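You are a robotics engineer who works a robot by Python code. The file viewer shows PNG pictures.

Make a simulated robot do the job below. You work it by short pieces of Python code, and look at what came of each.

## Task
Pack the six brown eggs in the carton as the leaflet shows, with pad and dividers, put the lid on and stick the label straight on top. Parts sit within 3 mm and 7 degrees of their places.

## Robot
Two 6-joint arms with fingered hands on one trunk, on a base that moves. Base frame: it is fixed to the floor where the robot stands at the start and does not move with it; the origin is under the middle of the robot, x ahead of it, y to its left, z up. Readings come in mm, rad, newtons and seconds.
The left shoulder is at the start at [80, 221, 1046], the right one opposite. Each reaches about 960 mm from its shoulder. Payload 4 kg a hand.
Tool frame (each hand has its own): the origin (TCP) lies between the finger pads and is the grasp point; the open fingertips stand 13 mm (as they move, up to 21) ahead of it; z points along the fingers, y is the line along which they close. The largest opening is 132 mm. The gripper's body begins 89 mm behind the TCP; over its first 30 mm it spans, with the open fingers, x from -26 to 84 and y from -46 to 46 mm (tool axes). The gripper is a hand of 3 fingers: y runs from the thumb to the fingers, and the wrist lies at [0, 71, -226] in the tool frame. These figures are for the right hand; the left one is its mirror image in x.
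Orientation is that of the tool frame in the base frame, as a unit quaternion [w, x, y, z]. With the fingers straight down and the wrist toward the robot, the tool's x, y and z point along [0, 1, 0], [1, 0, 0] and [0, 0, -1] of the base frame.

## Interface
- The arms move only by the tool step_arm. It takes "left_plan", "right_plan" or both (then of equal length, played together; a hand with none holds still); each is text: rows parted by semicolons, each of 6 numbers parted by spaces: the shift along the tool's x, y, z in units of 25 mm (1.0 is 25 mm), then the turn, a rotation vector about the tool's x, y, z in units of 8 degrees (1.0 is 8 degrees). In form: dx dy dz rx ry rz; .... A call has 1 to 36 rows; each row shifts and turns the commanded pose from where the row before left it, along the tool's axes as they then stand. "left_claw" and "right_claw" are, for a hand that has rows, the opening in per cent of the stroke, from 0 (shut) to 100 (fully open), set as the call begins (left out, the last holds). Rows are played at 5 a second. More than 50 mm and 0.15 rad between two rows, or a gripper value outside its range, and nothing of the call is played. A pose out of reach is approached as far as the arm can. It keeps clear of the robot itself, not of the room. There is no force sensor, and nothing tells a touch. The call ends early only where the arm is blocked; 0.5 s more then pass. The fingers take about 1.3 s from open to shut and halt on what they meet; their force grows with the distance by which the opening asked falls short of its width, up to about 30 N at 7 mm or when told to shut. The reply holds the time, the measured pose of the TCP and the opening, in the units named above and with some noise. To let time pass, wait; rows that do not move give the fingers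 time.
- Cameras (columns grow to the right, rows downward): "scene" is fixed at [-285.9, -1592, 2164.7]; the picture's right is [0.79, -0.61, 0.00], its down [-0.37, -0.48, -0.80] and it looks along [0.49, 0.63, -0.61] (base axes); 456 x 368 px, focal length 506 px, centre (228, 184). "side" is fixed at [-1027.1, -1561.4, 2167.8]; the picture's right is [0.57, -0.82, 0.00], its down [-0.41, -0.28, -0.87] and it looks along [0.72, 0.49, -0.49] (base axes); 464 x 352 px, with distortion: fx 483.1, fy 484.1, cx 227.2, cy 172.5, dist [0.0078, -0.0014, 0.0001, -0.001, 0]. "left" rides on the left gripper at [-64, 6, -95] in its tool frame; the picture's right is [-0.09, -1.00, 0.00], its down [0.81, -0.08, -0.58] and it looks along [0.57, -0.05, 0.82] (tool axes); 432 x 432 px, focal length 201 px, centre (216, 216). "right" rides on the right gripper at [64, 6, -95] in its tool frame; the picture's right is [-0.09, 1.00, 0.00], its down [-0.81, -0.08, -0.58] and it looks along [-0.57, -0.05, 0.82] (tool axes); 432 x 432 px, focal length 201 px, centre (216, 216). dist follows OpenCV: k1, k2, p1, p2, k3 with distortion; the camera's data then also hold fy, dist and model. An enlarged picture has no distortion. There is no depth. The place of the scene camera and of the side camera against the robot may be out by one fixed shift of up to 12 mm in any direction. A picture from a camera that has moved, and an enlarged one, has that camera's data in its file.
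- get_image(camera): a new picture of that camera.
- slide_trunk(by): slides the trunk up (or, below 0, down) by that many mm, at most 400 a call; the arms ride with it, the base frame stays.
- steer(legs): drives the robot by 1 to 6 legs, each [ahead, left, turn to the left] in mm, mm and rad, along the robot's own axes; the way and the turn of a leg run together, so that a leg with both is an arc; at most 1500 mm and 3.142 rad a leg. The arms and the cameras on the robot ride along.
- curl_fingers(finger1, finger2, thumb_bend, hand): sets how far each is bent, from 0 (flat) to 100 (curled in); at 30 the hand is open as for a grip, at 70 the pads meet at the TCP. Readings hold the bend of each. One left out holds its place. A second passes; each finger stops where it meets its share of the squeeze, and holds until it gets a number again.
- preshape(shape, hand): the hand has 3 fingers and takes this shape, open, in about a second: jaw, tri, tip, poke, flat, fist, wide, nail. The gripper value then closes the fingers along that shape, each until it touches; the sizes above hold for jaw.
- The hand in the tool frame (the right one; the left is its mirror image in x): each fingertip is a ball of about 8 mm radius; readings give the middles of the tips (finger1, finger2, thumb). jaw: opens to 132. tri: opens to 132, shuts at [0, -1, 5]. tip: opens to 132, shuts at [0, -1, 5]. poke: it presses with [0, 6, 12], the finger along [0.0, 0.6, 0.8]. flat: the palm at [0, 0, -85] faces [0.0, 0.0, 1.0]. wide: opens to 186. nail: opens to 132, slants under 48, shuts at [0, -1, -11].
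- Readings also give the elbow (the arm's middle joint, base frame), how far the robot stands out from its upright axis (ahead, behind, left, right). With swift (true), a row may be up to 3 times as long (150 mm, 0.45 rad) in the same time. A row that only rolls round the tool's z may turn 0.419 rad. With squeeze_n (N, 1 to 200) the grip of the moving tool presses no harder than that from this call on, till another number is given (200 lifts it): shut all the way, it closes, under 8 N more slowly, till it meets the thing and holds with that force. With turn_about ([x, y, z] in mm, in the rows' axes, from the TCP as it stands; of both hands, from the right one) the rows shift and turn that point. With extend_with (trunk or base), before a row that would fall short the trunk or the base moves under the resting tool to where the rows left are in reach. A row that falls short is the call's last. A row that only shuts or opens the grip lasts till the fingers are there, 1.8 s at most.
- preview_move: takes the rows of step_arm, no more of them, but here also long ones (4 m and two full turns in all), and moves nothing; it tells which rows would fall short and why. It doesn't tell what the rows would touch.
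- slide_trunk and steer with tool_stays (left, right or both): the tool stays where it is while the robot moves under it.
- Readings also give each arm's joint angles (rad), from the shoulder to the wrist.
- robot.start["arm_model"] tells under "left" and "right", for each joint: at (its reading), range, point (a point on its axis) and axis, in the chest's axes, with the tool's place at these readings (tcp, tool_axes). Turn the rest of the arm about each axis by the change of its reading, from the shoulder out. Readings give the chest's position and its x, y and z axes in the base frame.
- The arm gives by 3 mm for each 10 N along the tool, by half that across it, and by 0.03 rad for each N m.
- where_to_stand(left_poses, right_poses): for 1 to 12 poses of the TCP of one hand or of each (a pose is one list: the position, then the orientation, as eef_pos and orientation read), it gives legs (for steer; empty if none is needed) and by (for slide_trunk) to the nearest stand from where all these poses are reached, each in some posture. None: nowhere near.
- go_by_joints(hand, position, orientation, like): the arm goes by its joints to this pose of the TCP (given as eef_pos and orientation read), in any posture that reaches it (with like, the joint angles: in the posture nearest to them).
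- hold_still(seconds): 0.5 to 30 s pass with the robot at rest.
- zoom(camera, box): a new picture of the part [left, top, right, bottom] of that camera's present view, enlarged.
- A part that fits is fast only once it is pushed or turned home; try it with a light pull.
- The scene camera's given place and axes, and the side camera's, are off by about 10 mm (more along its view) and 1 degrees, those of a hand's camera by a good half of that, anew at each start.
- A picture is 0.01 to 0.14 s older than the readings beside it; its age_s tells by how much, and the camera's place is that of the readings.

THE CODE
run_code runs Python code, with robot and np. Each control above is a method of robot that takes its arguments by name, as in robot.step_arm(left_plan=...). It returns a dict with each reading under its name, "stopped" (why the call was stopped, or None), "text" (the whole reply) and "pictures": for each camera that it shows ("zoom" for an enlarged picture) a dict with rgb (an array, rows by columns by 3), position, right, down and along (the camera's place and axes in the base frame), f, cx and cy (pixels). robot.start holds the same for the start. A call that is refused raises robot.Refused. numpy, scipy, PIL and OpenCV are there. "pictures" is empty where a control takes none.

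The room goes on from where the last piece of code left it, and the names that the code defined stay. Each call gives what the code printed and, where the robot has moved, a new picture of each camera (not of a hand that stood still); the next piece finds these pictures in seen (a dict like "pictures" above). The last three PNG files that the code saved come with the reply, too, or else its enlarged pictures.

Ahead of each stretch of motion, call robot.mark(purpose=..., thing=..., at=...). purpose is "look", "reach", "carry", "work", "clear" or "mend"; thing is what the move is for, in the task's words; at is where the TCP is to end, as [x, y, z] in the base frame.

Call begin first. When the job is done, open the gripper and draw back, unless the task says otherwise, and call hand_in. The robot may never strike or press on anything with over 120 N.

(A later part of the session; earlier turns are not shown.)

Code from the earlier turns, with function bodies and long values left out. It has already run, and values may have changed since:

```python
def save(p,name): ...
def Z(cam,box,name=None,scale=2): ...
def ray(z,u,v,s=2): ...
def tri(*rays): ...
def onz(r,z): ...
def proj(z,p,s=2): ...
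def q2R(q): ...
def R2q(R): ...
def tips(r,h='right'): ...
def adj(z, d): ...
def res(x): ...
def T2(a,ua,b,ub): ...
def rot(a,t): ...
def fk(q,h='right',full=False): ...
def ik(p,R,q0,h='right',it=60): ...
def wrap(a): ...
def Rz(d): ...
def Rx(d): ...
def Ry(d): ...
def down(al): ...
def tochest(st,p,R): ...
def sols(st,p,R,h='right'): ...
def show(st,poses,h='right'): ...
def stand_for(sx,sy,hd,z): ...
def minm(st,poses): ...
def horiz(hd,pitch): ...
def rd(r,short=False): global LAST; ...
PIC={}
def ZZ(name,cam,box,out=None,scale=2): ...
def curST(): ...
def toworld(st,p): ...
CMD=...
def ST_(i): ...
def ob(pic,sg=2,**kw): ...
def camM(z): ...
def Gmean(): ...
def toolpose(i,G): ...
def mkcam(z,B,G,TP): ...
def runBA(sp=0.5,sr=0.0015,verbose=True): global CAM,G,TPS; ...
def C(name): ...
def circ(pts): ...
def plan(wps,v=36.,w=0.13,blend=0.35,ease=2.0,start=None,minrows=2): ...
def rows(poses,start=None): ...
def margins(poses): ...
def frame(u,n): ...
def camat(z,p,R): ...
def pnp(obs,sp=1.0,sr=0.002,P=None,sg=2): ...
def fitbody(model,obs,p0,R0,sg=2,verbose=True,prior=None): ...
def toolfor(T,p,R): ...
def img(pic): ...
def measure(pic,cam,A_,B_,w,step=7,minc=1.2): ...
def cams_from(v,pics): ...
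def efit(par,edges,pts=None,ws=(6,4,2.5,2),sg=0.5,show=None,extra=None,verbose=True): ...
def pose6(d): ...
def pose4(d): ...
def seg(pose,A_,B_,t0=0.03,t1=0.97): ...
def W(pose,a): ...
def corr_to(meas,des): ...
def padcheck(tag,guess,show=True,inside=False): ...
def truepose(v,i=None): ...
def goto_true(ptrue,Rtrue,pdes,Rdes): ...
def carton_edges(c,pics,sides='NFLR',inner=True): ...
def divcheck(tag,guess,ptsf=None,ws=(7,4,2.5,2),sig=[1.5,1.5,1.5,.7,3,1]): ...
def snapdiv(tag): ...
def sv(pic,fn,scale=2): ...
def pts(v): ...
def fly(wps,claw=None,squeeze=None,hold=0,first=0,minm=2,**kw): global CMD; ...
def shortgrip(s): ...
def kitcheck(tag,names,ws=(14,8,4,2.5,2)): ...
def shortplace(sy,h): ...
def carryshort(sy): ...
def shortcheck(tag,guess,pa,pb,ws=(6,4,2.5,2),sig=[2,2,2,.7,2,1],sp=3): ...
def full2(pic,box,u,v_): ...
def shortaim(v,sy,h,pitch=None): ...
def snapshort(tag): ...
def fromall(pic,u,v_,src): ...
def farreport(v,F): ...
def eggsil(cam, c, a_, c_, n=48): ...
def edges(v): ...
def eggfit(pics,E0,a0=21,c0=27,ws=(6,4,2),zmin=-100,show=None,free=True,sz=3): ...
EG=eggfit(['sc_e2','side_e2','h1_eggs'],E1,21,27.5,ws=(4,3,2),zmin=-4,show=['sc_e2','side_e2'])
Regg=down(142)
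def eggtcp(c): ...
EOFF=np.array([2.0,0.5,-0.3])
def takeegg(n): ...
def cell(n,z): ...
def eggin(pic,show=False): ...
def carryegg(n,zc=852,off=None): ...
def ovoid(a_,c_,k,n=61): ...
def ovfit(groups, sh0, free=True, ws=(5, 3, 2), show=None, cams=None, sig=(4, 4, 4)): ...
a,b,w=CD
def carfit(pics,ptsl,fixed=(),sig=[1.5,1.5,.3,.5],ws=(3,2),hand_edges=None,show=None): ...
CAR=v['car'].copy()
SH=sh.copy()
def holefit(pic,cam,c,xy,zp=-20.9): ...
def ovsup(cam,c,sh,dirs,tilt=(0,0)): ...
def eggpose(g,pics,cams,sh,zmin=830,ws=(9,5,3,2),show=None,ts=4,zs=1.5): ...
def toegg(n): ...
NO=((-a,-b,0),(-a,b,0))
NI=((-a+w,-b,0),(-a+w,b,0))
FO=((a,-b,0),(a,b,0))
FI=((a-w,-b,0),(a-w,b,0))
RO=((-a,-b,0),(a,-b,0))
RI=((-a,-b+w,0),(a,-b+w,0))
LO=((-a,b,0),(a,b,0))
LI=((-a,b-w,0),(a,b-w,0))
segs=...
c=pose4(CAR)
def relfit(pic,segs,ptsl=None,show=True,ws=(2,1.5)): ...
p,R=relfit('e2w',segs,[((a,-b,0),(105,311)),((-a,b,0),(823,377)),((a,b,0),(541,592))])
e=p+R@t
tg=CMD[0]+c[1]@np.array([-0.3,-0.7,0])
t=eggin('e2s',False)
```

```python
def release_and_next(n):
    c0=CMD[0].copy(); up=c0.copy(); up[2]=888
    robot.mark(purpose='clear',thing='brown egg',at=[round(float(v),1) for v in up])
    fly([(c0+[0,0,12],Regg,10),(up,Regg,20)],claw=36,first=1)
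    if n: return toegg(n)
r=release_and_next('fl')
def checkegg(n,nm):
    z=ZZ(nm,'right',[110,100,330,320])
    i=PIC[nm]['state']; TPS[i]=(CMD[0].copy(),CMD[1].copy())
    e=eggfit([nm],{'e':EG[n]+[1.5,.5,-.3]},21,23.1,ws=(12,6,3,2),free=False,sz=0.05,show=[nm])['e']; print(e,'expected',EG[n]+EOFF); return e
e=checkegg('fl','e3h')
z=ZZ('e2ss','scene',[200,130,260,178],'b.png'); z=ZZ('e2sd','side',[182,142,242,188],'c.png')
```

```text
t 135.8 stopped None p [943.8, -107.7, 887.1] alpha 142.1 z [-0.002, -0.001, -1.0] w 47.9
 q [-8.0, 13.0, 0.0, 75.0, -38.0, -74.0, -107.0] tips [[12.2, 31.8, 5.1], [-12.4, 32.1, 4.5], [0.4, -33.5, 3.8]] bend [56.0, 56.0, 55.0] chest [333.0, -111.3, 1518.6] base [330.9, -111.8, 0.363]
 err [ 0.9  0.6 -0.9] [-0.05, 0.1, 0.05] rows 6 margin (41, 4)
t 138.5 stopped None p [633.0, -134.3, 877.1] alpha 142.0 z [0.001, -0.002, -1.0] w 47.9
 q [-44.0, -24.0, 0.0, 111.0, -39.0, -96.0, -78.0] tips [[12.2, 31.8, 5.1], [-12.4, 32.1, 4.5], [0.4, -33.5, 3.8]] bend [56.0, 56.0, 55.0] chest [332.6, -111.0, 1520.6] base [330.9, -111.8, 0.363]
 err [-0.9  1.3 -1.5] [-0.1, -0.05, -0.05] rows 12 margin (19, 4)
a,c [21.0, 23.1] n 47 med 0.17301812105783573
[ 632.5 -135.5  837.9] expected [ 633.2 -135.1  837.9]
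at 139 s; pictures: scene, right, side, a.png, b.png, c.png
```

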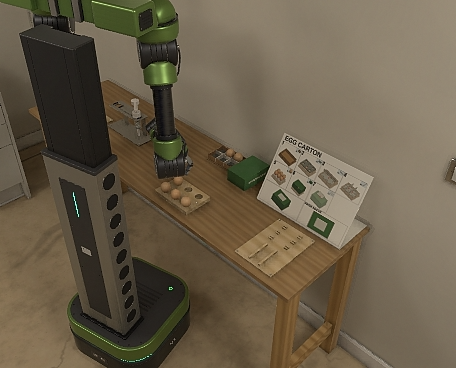

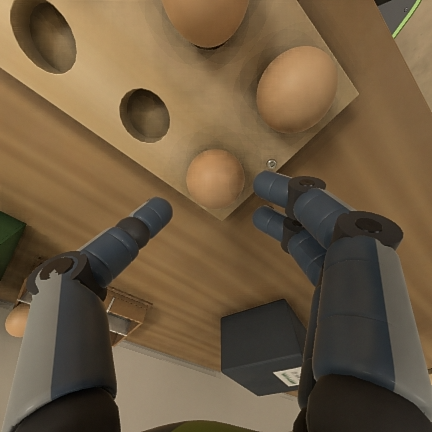

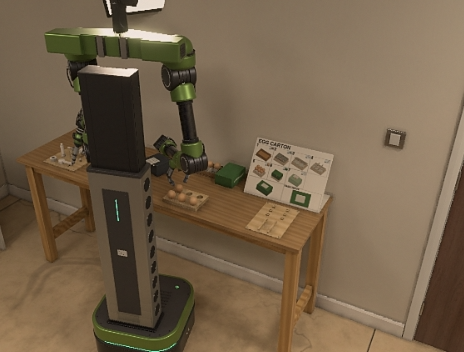

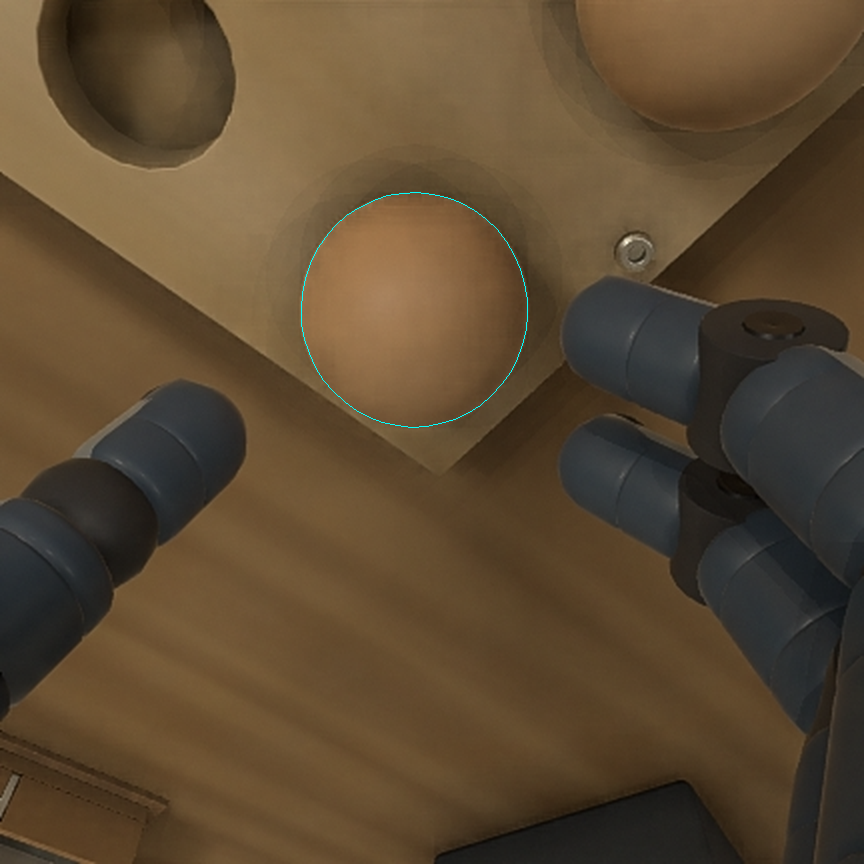

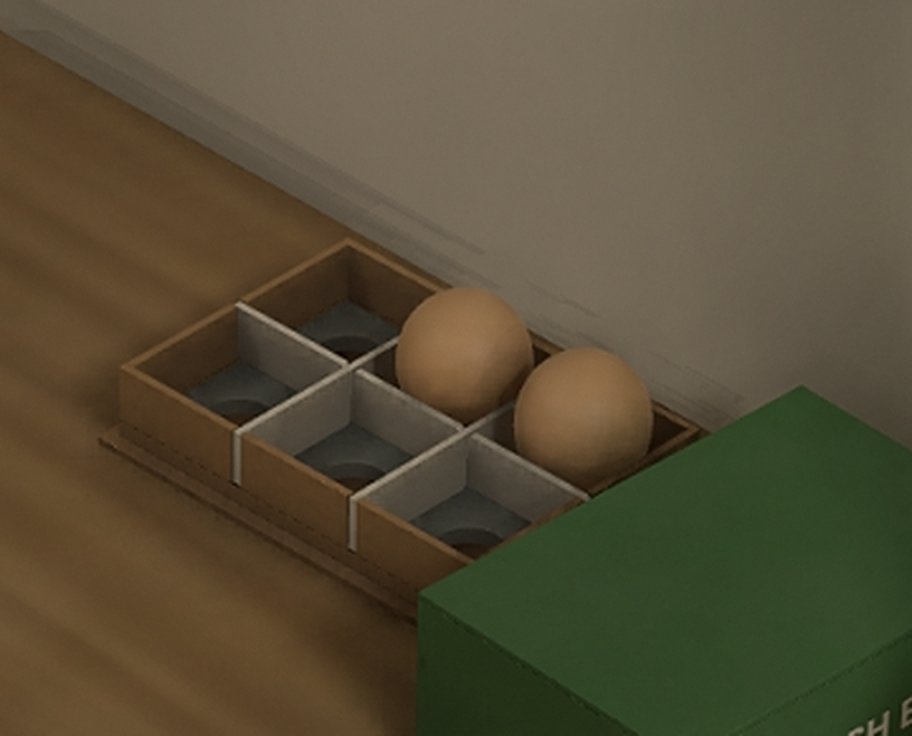

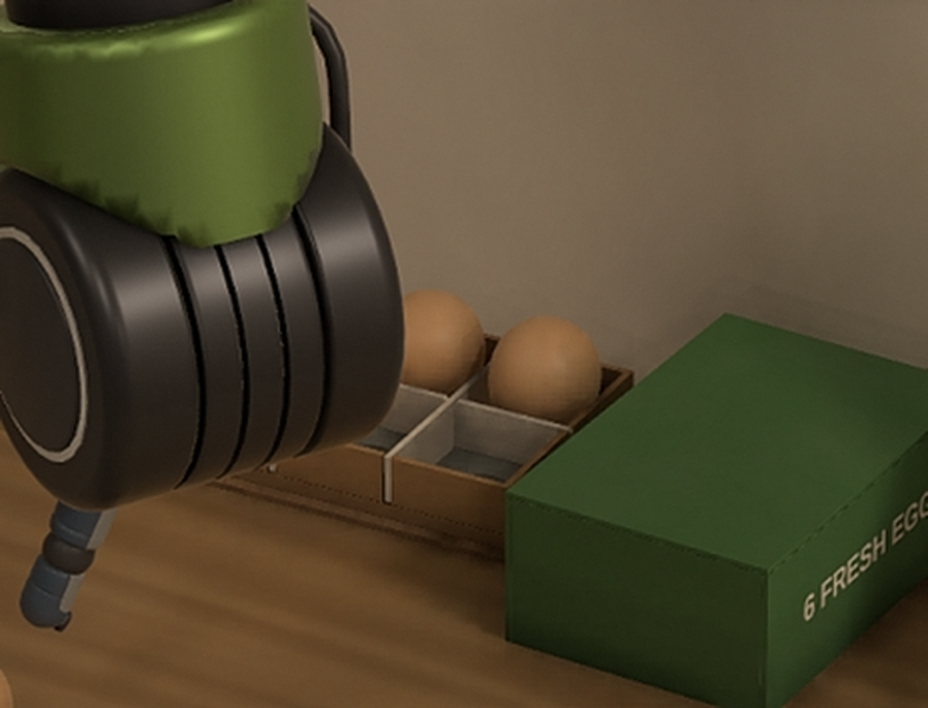

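```python
EOFF=np.array([1.7,0.5,-0.3])
r=takeegg('fl')
z=ZZ('e3g','right',[120,110,310,300]); t=eggin('e3g',False)
assert 28<r['right_gripper_width']<35 and np.linalg.norm(t-[-.5,.5,14.7])<2.5
ET=t.copy()
robot.mark(purpose='carry',thing='brown egg',at=[round(float(v),1) for v in cell('fl',848)])
COFF=np.array([0.8,0.3,0])
r=carryegg('fl')
z=ZZ('e3c','right',[120,110,310,300]); t=eggin('e3c',False)
z=ZZ('e3w','right',[20,20,360,360],'b.png')
```

```text
t 139.8 stopped None p [633.3, -133.1, 851.0] alpha 142.0 z [-0.002, -0.001, -1.0] w 47.9
 q [-44.0, -23.0, 0.0, 106.0, -39.0, -93.0, -75.0] tips [[12.2, 31.8, 5.1], [-12.4, 32.1, 4.5], [0.4, -33.5, 3.8]] bend [56.0, 56.0, 55.0] chest [332.6, -111.0, 1520.6] base [330.9, -111.8, 0.363]
 err [-0.3  2.5 -1.6] [-0.05, 0.1, -0.05] rows 5 margin (20, 4)
t 141.3 stopped None p [632.6, -135.3, 852.1] alpha 142.1 z [-0.002, -0.001, -1.0] w 32.4
 q [-44.0, -24.0, 0.0, 106.0, -39.0, -93.0, -75.0] tips [[11.6, 24.4, 4.4], [-11.8, 22.2, 5.4], [0.0, -25.7, 4.2]] bend [61.0, 61.0, 59.0] chest [332.5, -111.1, 1520.6] base [330.9, -111.8, 0.363]
 err [-1.   0.3 -0.5] [-0.05, 0.1, 0.05] rows 1 margin (23, 4)
a,c [21.0, 23.1] n 47 med 0.08227640296235075
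egg in tool [ 0.1 -0.5 14. ]
t 145.9 stopped None p [934.6, -59.4, 865.8] alpha 142.1 z [-0.002, -0.001, -1.0] w 30.3
 q [-14.0, 17.0, 0.0, 66.0, -40.0, -74.0, -99.0] tips [[12.0, 22.9, 5.6], [-11.8, 22.2, 5.4], [-0.6, -25.3, 4.5]] bend [61.0, 62.0, 60.0] chest [334.8, -110.2, 1520.0] base [330.9, -111.8, 0.363]
 err [-1.6 -0.1 -0.2] [-0.05, 0.1, 0.05] rows 18 margin (20, 4)
a,c [21.0, 23.1] n 45 med 0.0899935893914635
egg in tool [-0.1 -0.6 14.6]
at 146 s; pictures: scene, right, side, b.png
```

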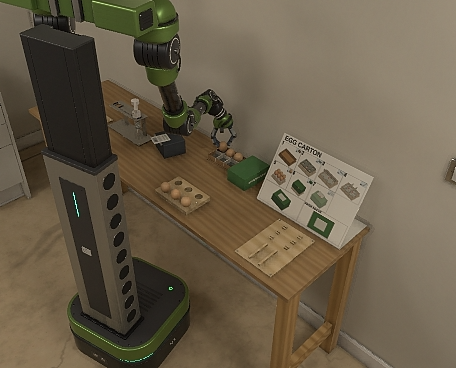

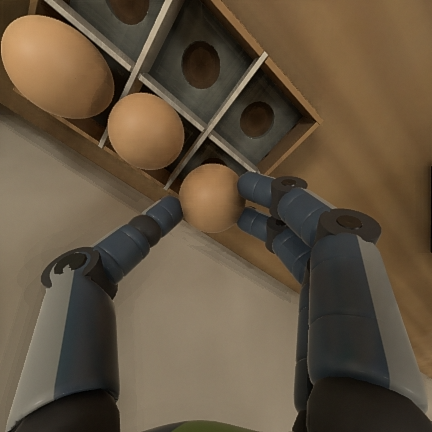

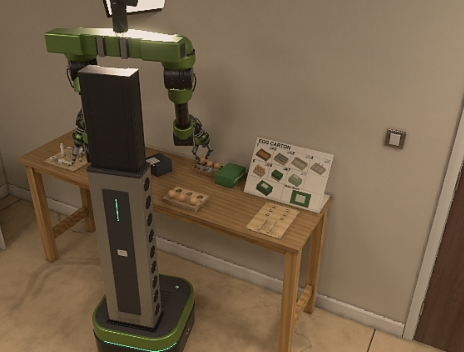

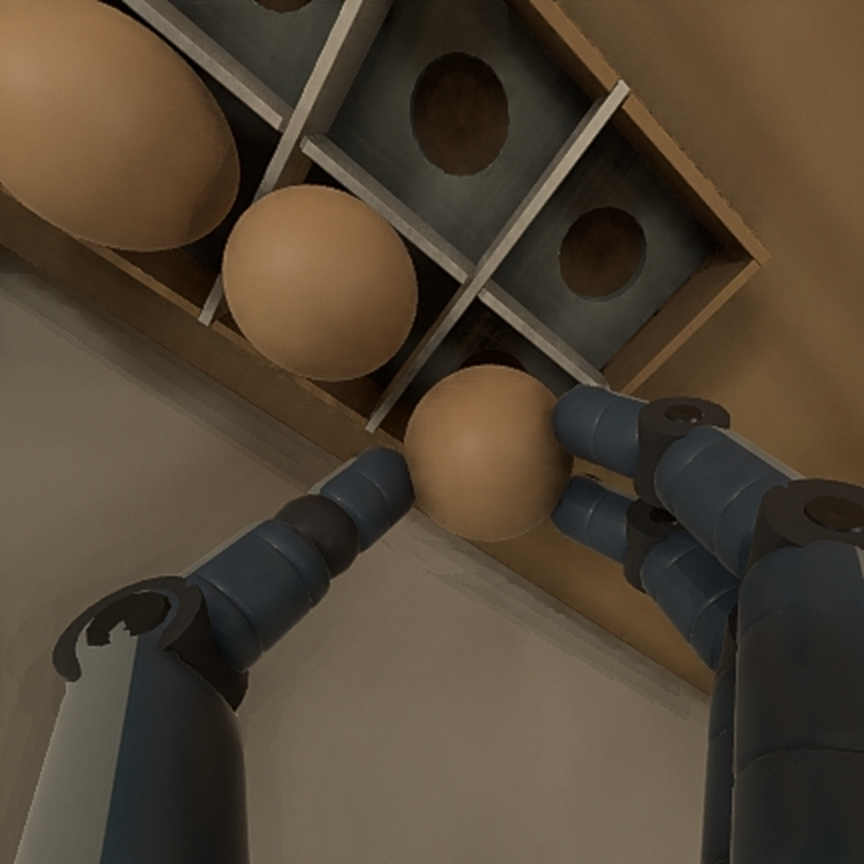

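```python
segs=[NO+(0.53,0.63),NO+(0.7,0.96),NI+(0.53,0.63),NI+(0.7,0.96),LO+(0.03,0.44),LI+(0.05,0.44),FO+(0.22,0.30),FO+(0.56,0.63),FI+(0.58,0.63),FI+(0.25,0.30)]
p,R=relfit('e3w',segs,[((-a,b,0),(769,260))])
print('true-cmd',p-CMD[0]); e=p+R@t; print('egg in carton',c[1].T@(e-c[0]))
TPS[PIC['e3w']['state']]=(p,R)
for xy in [(-24.2,0),(-24.2,48.4)]: print(holefit('e3w',C('e3w'),c,xy))
```

```text
st59 [0.03, 0.01, -0.14, -0.67, 0.95, -0.46] +- [0.1, 0.1, 0.09, 0.12, 0.21, 0.2]
  edges [-0.13, -0.12, 0.04, 0.11, 0.03, -0.01, 0.12, -0.52, 0.09, 0.07]
true-cmd [-1.2 -0.2 -0.7]
egg in carton [24.  48.7 21.2]
[-24.4  -0.1]
[-24.5  48.7]
at 146 s; pictures: a.png
```

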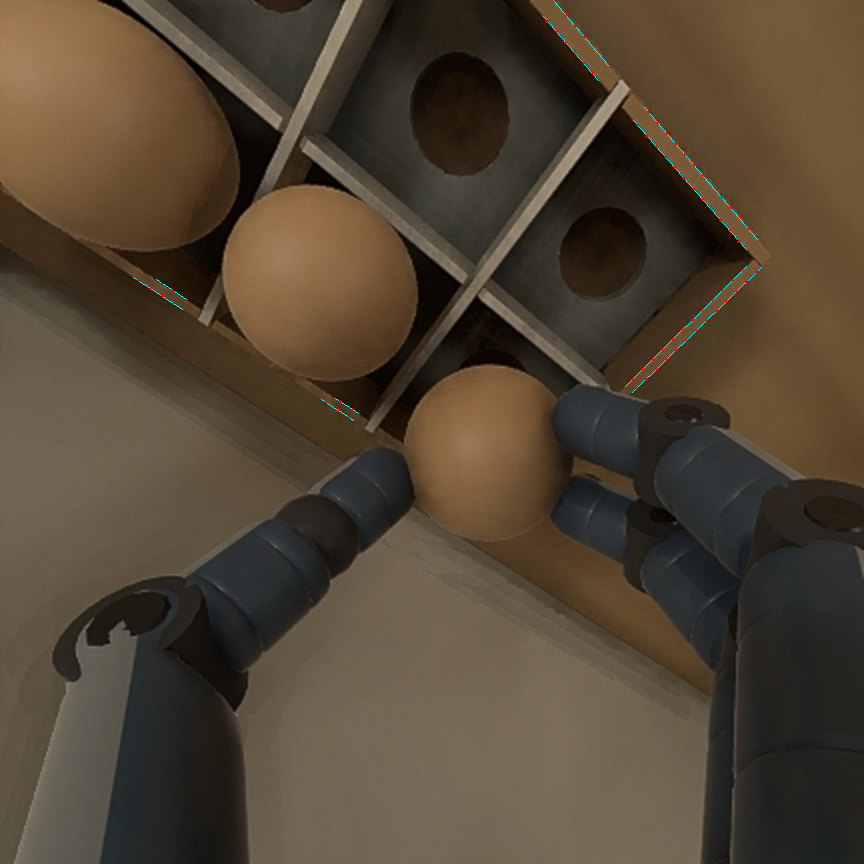

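```python
cams={k:C(k) for k in ['e3w','e2ss','e2w']}
for n,ps in (('fm',['e3w','e2ss']),('fr',['e3w','e2w','e2ss'])):
    x,sd=eggpose(cell(n,830),ps,cams,SH,ts=15)
    print(n,(c[1].T@(x[:3]-c[0])).round(2).tolist(),x[3:].round(1),sd.round(2).tolist())
tg=CMD[0]+c[1]@np.array([-0.2,-0.1,0]); tg[2]=847.8; print(tg-cell('fl',0))
r=fly([(tg+[0,0,5],Regg,10),(tg,Regg,4)])
z=ZZ('e3s','right',[120,110,310,300]); t=eggin('e3s',False)
z=ZZ('e3x','right',[20,20,360,360],'b.png')
```

```text
fm [21.5, -2.48, 2.03] [ -8.5 -12.9] [0.22, 0.2, 0.18, 3.08, 2.4]
fr [22.67, -50.72, 2.23] [ -4.9 -13.8] [0.2, 0.12, 0.18, 2.96, 1.54]
[  0.3   0.6 847.8]
t 147.0 stopped None p [936.3, -59.3, 849.8] alpha 142.1 z [-0.002, -0.001, -1.0] w 30.3
 q [-14.0, 17.0, 0.0, 62.0, -41.0, -71.0, -97.0] tips [[12.0, 22.9, 5.6], [-11.8, 22.2, 5.4], [-0.6, -25.3, 4.5]] bend [61.0, 62.0, 60.0] chest [334.6, -110.2, 1520.1] base [330.9, -111.8, 0.363]
 err [0.3 0.2 2. ] [-0.05, 0.1, 0.05] rows 5 margin (42, 4)
a,c [21.0, 23.1] n 45 med 0.06573559165689036
egg in tool [ 0.  -0.6 14.3]
at 147 s; pictures: scene, right, side, b.png
```

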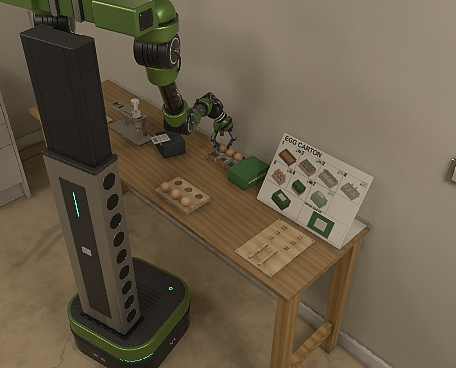

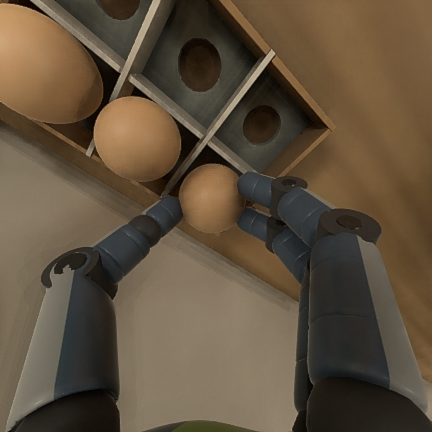

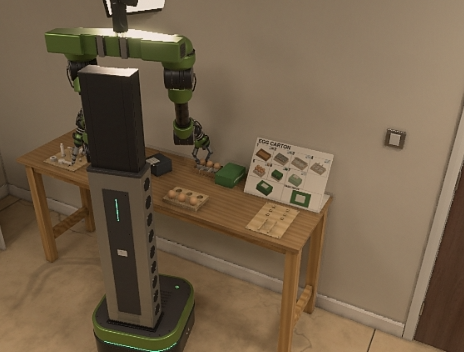

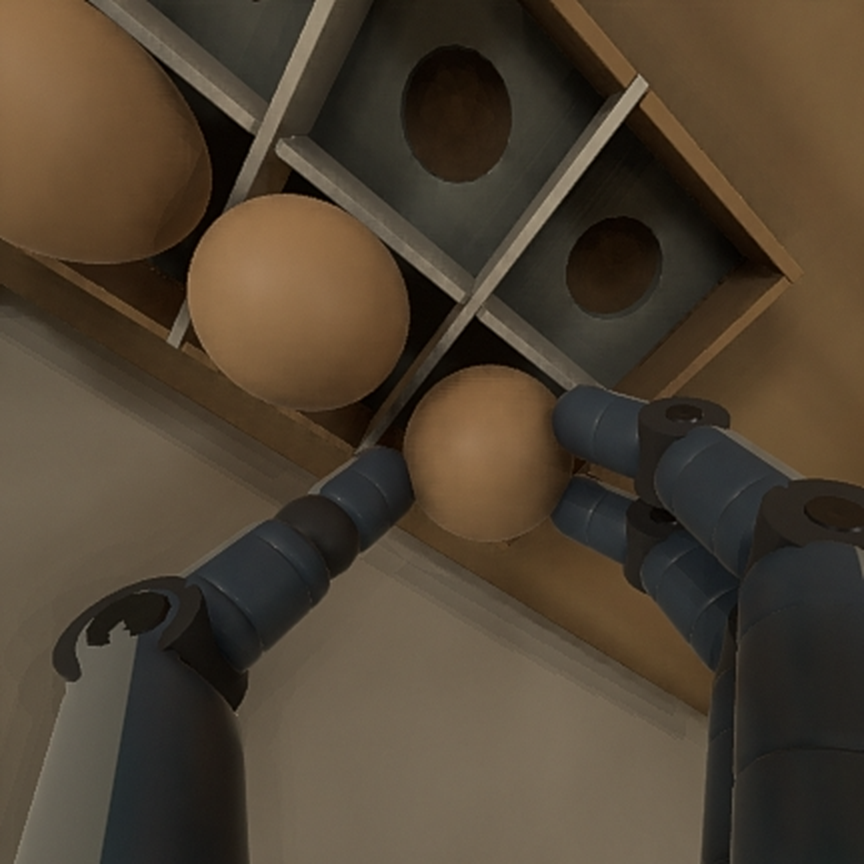

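```python
robot.mark(purpose='clear',thing='brown egg',at=[round(float(v),1) for v in (CMD[0][0],CMD[0][1],888)])
r=fly([],claw=28,hold=1)
z=ZZ('e3r','right',[120,110,310,300]); t=eggin('e3r',True)
```

```text
t 147.8 stopped None p [935.9, -60.2, 847.5] alpha 142.1 z [-0.002, -0.001, -1.0] w 36.0
 q [-14.0, 18.0, 0.0, 62.0, -41.0, -71.0, -96.0] tips [[12.0, 26.5, 5.7], [-11.7, 25.1, 4.7], [0.2, -29.6, 3.9]] bend [59.0, 60.0, 58.0] chest [334.9, -110.2, 1519.9] base [330.9, -111.8, 0.363]
 err [-0.1 -0.7 -0.3] [-0.05, 0.1, 0.05] rows 1 margin (44, 4)
a,c [21.0, 23.1] n 46 med 0.098301460237397
egg in tool [ 1.2 -1.1 12.4]
at 148 s; pictures: scene, right, side, a.png
```

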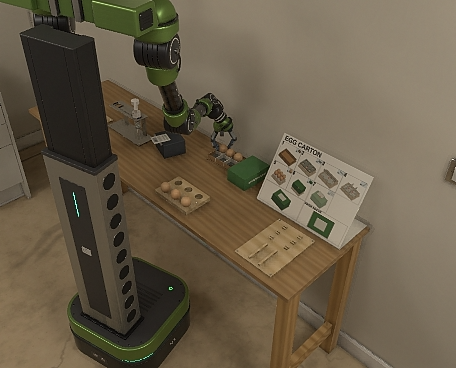

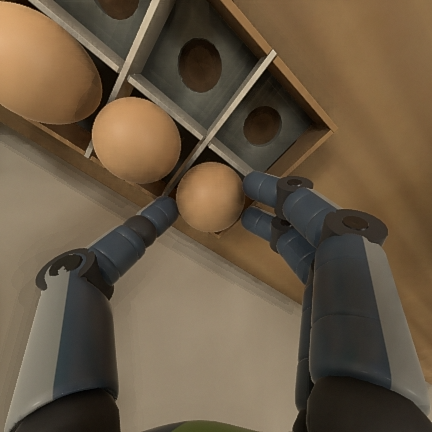

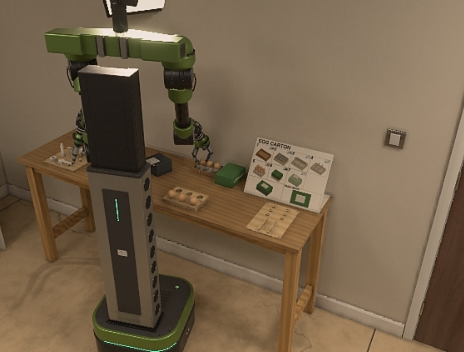

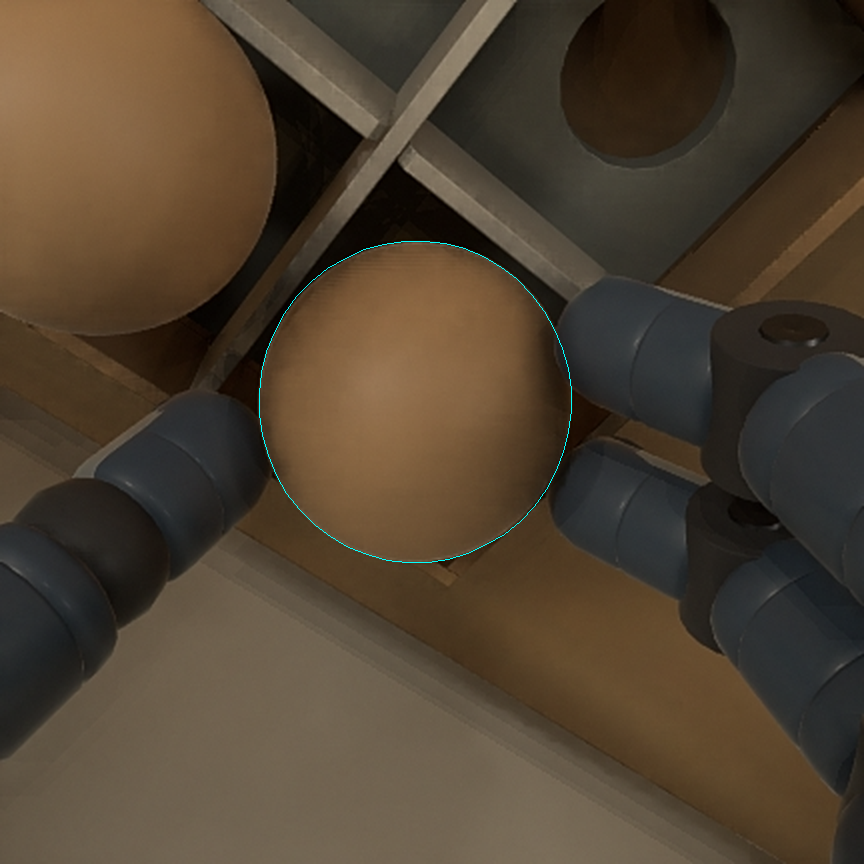

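```python
z=ZZ('e3y','right',[20,20,360,360])
segs3=[NO+(0.58,0.63),NO+(0.7,0.96),NI+(0.58,0.63),NI+(0.7,0.96),LO+(0.03,0.38),LI+(0.05,0.38),FO+(0.24,0.30),FO+(0.58,0.63),FI+(0.58,0.63),FI+(0.26,0.30)]
old=CMD
for k,tt in (('e3x',np.array([0,-.6,14.3])),('e3y',t)):
    p,R=relfit(k,segs3,[((-a,b,0),(803,275))],show=(k=='e3y'))
    print('true-cmd',p-CMD[0]); e=p+R@tt; print('egg in carton',c[1].T@(e-c[0])); TPS[PIC[k]['state']]=(p,R)
```

```text
st60 [0.02, 0.01, -0.09, -1.31, 0.53, -0.04] +- [0.1, 0.1, 0.09, 0.1, 0.2, 0.19]
  edges [0.07, -0.02, -0.12, 0.05, 0.01, -0.03, 0.12, -0.42, -0.02, 0.09]
true-cmd [-1.2 -0.5  1.8]
egg in carton [23.7 48.1  5.8]
  st61 [0.01, 0.02, -0.08, -0.85, 0.9, -0.0] +- [0.1, 0.1, 0.13, 0.1, 0.27, 0.25]
  edges [None, None, None, -0.04, 0.02, -0.11, 0.09, -0.22, 0.02, -0.04]
true-cmd [-1.1 -0.7 -0.1]
egg in carton [23.3 46.7  5.9]
at 148 s; pictures: a.png
```

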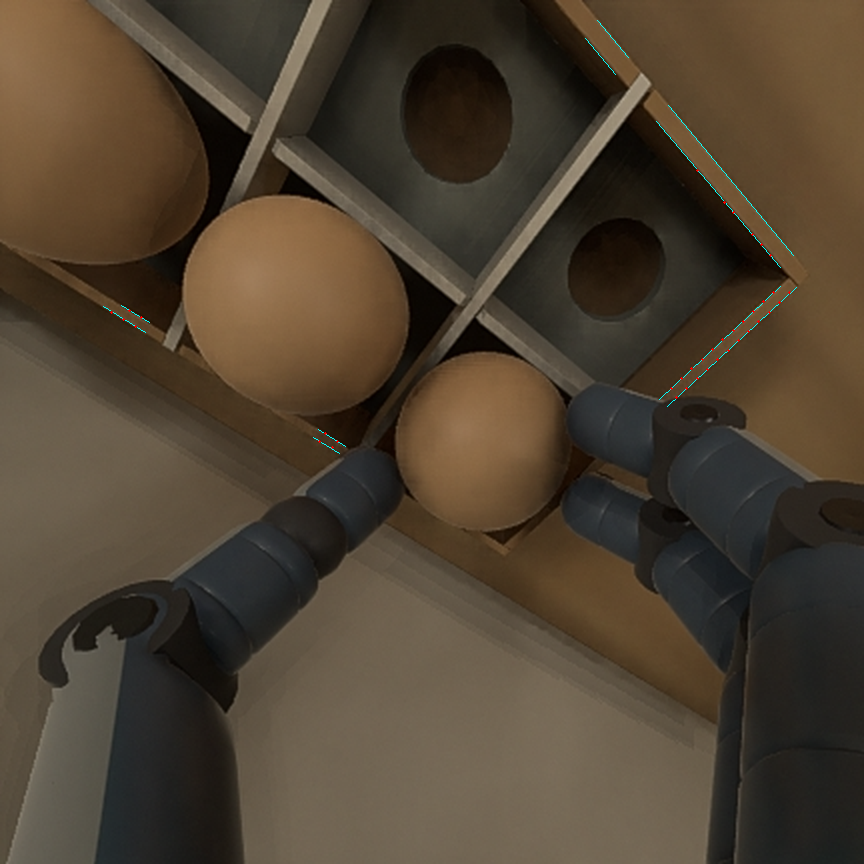

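```python
z=ZZ('e3r2','right',[120,110,310,300]); t=eggin('e3r2',True); e=p+R@t; print('egg in carton',c[1].T@(e-c[0]))
z=ZZ('e3ss','scene',[200,130,260,178],'b.png'); z=ZZ('e3sd','side',[182,142,242,188],'c.png')
```

```text
a,c [21.0, 23.1] n 46 med 0.11583929093983268
egg in tool [ 3.7 -1.4 13.6]
egg in carton [21.7 44.7  4.7]
at 148 s; pictures: a.png, b.png, c.png
```

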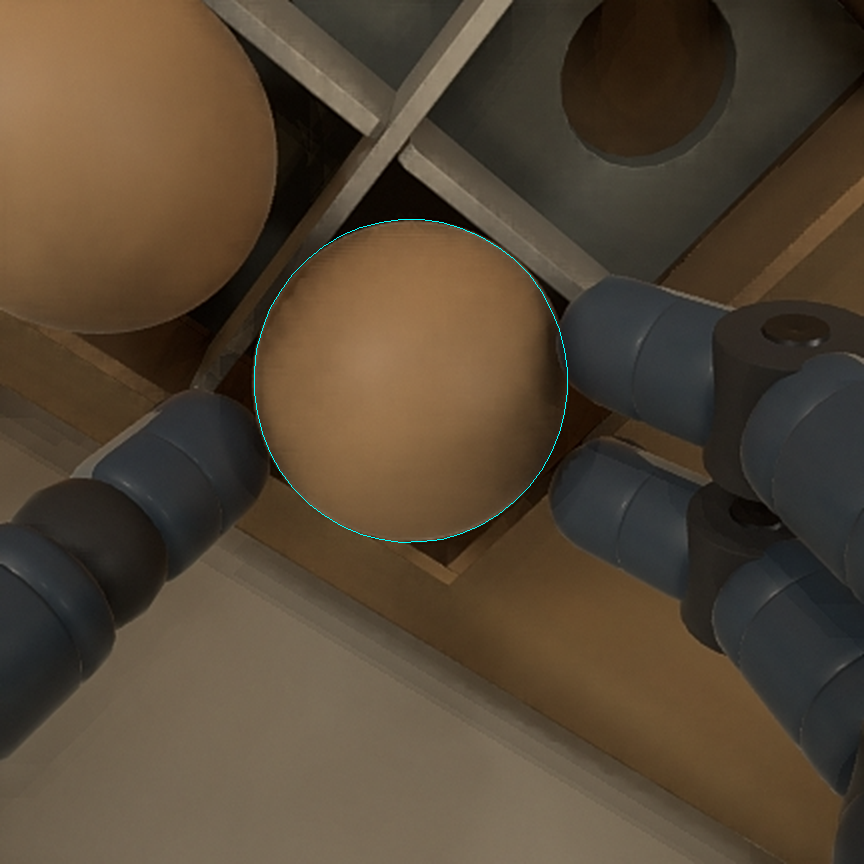

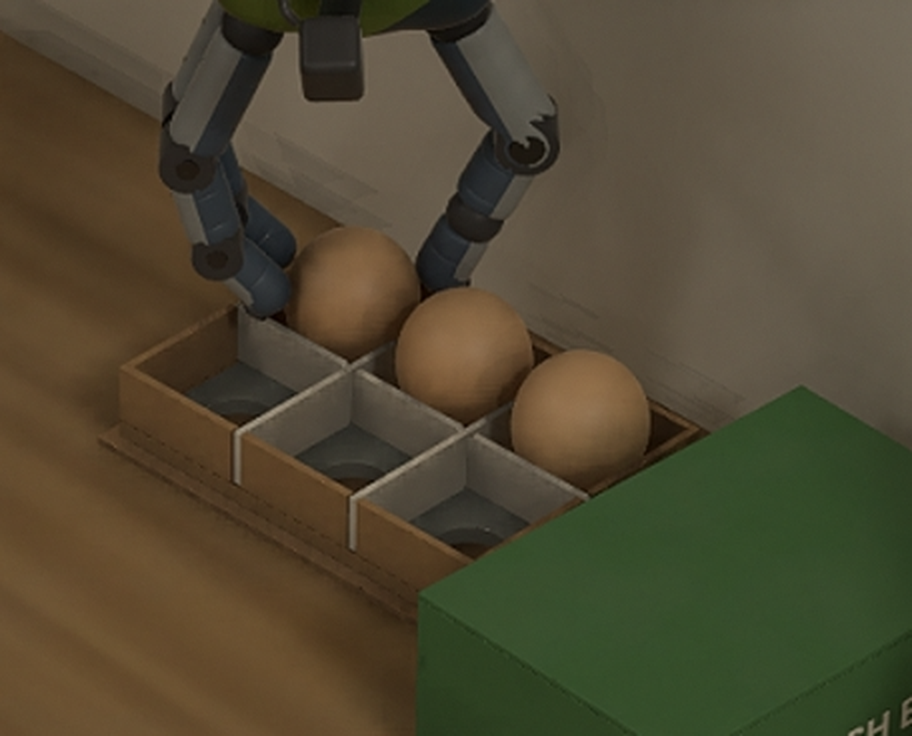

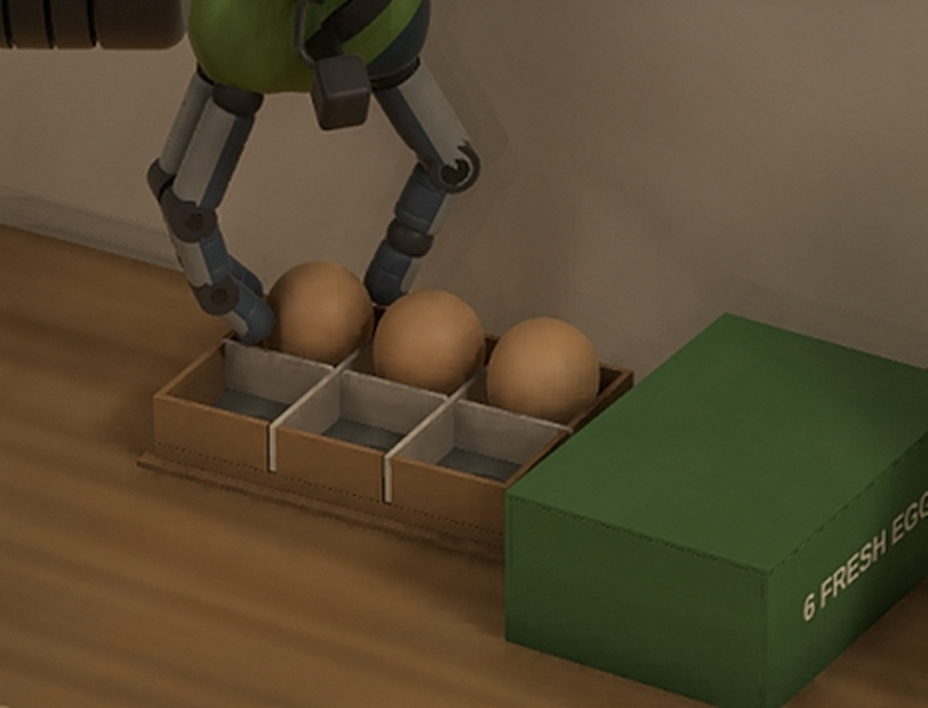

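```python
def release_and_next(n,first=0):
    c0=CMD[0].copy(); up=c0.copy(); up[2]=890
    robot.mark(purpose='clear',thing='brown egg',at=[round(float(v),1) for v in up])
    fly([(c0+[0,0,12],Regg,10),(up,Regg,20)],claw=36,first=first)
    if n: return toegg(n)
pg=eggtcp(EG['nr'])+EOFF
show(curST(),{n:(eggtcp(EG[n])+EOFF+[0,0,dz],Regg) for n,dz in (('nr',40),('nm',40),('nl',40))})
r=release_and_next('nr')
e=checkegg('nr','e4h')
```

```text
stand (334.9, -110.2, np.float64(20.90876222756059), 1519.9) shoulder [ 486.8 -288.6 1520.2]
nr           [-38 -48 123 -40 -83 -75] m  18 | [-38 -48 123 140  83 105] m  18 [ 357. -505. 1240.]
nm           [-56 -39 121 -36 -99 -65] m  16 | [-56 -39 121 144  99 115] m  16 [ 441. -489. 1204.]
nl           [ -63  -29  116  -35 -107  -63] m   8 | [-63 -29 116 145 107 117] m   8 [ 471. -437. 1174.]
t 149.3 stopped None p [933.7, -58.1, 889.0] alpha 142.1 z [-0.002, -0.001, -1.0] w 46.6
 q [-14.0, 16.0, 0.0, 71.0, -39.0, -77.0, -102.0] tips [[13.2, 31.6, 5.9], [-12.3, 32.2, 5.1], [0.8, -32.5, 3.6]] bend [55.0, 56.0, 56.0] chest [334.6, -110.2, 1520.0] base [330.9, -111.8, 0.363]
 err [-2.3  1.4 -1. ] [-0.05, 0.1, 0.05] rows 5 margin (38, 4)
t 153.3 stopped None p [577.6, -271.5, 879.0] alpha 142.1 z [-0.002, -0.001, -1.0] w 46.6
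 q [-38.0, -47.0, 0.0, 121.0, -40.0, -82.0, -75.0] tips [[13.2, 31.6, 5.9], [-12.3, 32.2, 5.1], [0.8, -32.5, 3.6]] bend [55.0, 56.0, 56.0] chest [332.4, -111.7, 1519.4] base [330.9, -111.8, 0.363]
 err [-0.9  1.3  0.5] [-0.05, 0.1, 0.05] rows 15 margin (19, 1)
a,c [21.0, 23.1] n 48 med 0.09007936698252021
[ 577.7 -272.5  837.8] expected [ 577.9 -272.3  837.8]
at 153 s; pictures: scene, right, side, a.png
```

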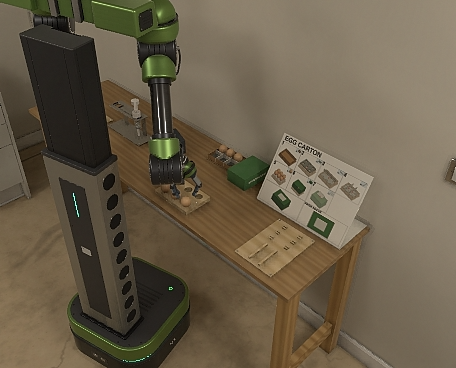

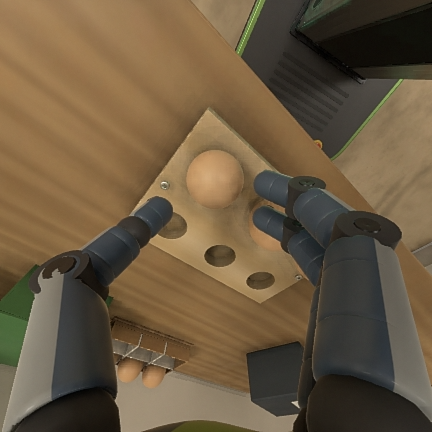

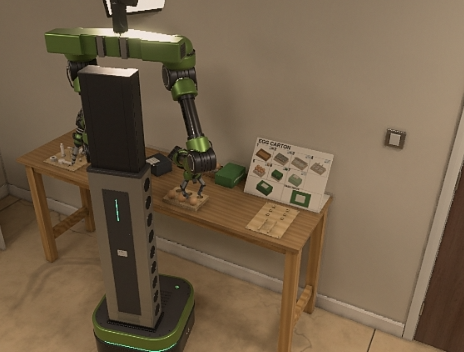

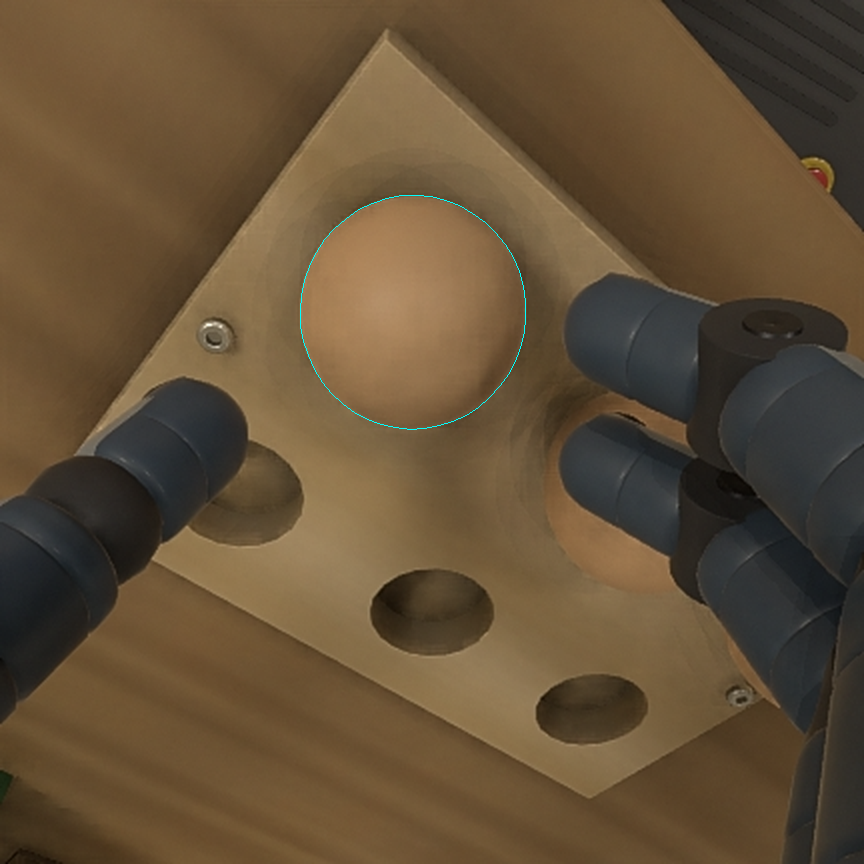

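```python
def take_carry(n,cn,tag):
    global ET,t
    r=takeegg(n)
    z=ZZ(tag+'g','right',[120,110,310,300]); t=eggin(tag+'g',False)
    assert 28<r['right_gripper_width']<35 and np.linalg.norm(t-[-.5,.5,14.7])<2.5
    ET=t.copy()
    robot.mark(purpose='carry',thing='brown egg',at=[round(float(v),1) for v in cell(cn,849)])
    r=carryegg(cn,zc=854)
    z=ZZ(tag+'c','right',[120,110,310,300]); t=eggin(tag+'c',False)
    z=ZZ(tag+'w','right',[60,60,380,380],'b.png')
COFF=np.array([0.7,0.3,0])
take_carry('nr','nr','e4')
```

```text
t 154.6 stopped None p [578.0, -273.4, 853.7] alpha 142.0 z [-0.002, -0.001, -1.0] w 46.6
 q [-38.0, -45.0, 0.0, 116.0, -41.0, -80.0, -72.0] tips [[13.2, 31.6, 5.9], [-12.3, 32.2, 5.1], [0.8, -32.5, 3.6]] bend [55.0, 56.0, 56.0] chest [332.4, -111.6, 1519.4] base [330.9, -111.8, 0.363]
 err [-0.5 -0.6  1.2] [-0.05, 0.1, -0.05] rows 5 margin (19, 1)
t 155.9 stopped None p [577.9, -273.3, 853.7] alpha 142.1 z [-0.002, -0.001, -1.0] w 29.9
 q [-38.0, -45.0, 0.0, 116.0, -41.0, -80.0, -72.0] tips [[12.0, 23.5, 6.5], [-12.2, 23.0, 5.3], [-0.1, -24.4, 4.1]] bend [60.0, 61.0, 61.0] chest [332.3, -111.6, 1519.4] base [330.9, -111.8, 0.363]
 err [-0.6 -0.5  1.2] [-0.05, 0.1, 0.05] rows 1 margin (21, 1)
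a,c [21.0, 23.1] n 41 med 0.059572266005116975
egg in tool [-0.8  0.4 14.6]
t 160.6 stopped None p [901.9, -162.3, 866.7] alpha 142.1 z [-0.002, -0.001, -1.0] w 30.3
 q [-5.0, 3.0, 0.0, 84.0, -37.0, -71.0, -109.0] tips [[12.0, 22.6, 5.5], [-12.2, 23.0, 5.3], [-0.1, -24.4, 4.1]] bend [61.0, 61.0, 61.0] chest [333.0, -110.4, 1519.7] base [330.9, -111.8, 0.363]
 err [ 0.7  0.7 -1.9] [-0.05, 0.1, 0.05] rows 18 margin (20, 1)
a,c [21.0, 23.1] n 41 med 0.07266920190829995
egg in tool [-0.7  0.3 14.6]
at 161 s; pictures: scene, right, side, b.png
```

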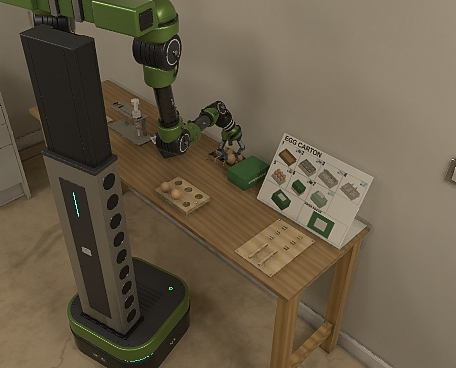

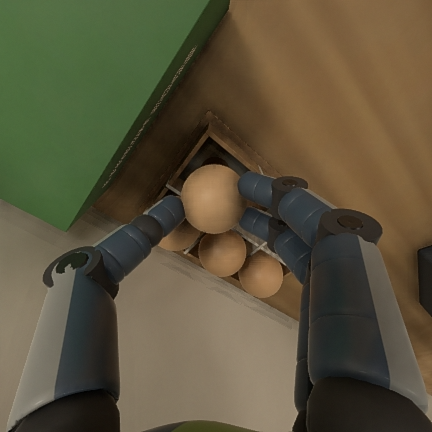

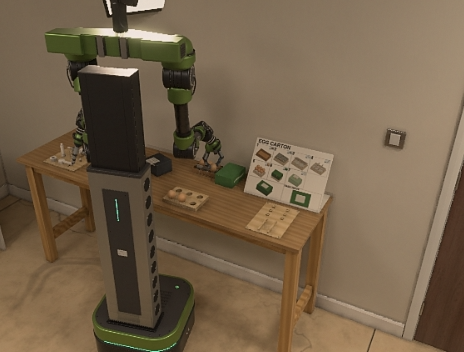

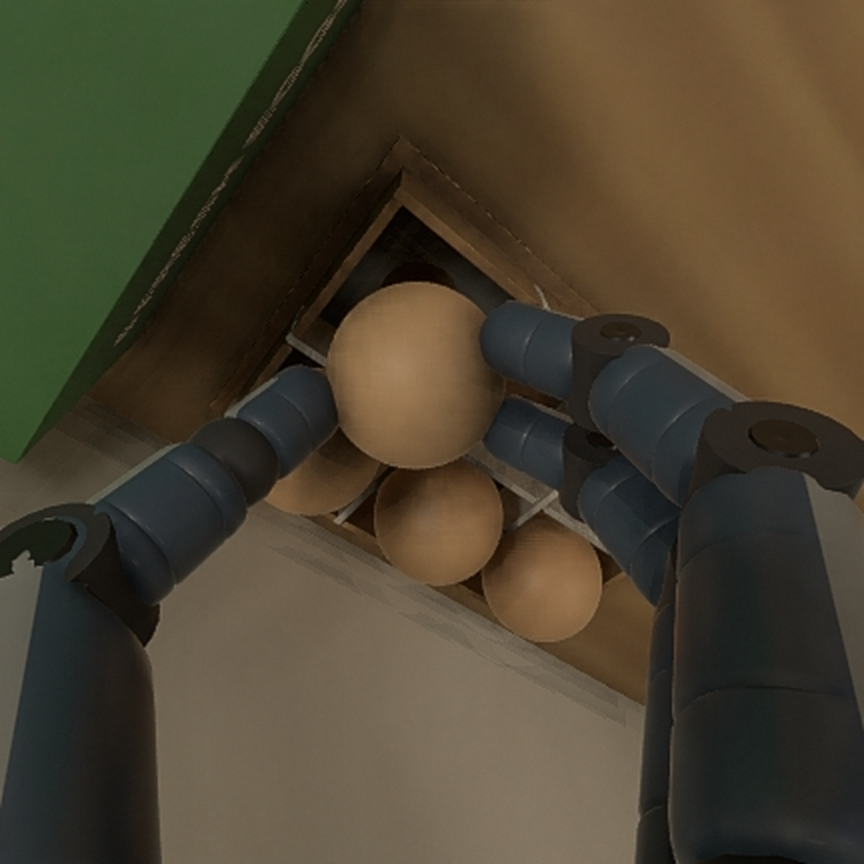

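```python
segs=[NO+(0.03,0.27),NI+(0.04,0.27),RO+(0.04,0.44),RI+(0.05,0.44),FO+(0.36,0.42),FO+(0.62,0.66),LO+(0.55,0.63)]
p,R=relfit('e4w',segs,[((-a,-b,0),(402,186)),((-a+w,-b+w,0),(404,204))])
print('true-cmd',p-CMD[0]); e=p+R@t; print('egg in carton',c[1].T@(e-c[0]))
TPS[PIC['e4w']['state']]=(p,R)
z=ZZ('lid4','right',[0,0,250,250],'b.png')
```

```text
st66 [0.01, -0.01, 0.01, -1.1, -0.0, 2.56] +- [0.1, 0.1, 0.13, 0.13, 0.11, 0.51]
  edges [-0.17, 0.38, 0.27, -0.2, -1.13, 0.58, 0.1]
true-cmd [-0.7 -0.2  0.7]
egg in carton [-24.2 -48.5  25.3]
at 161 s; pictures: a.png, b.png
```

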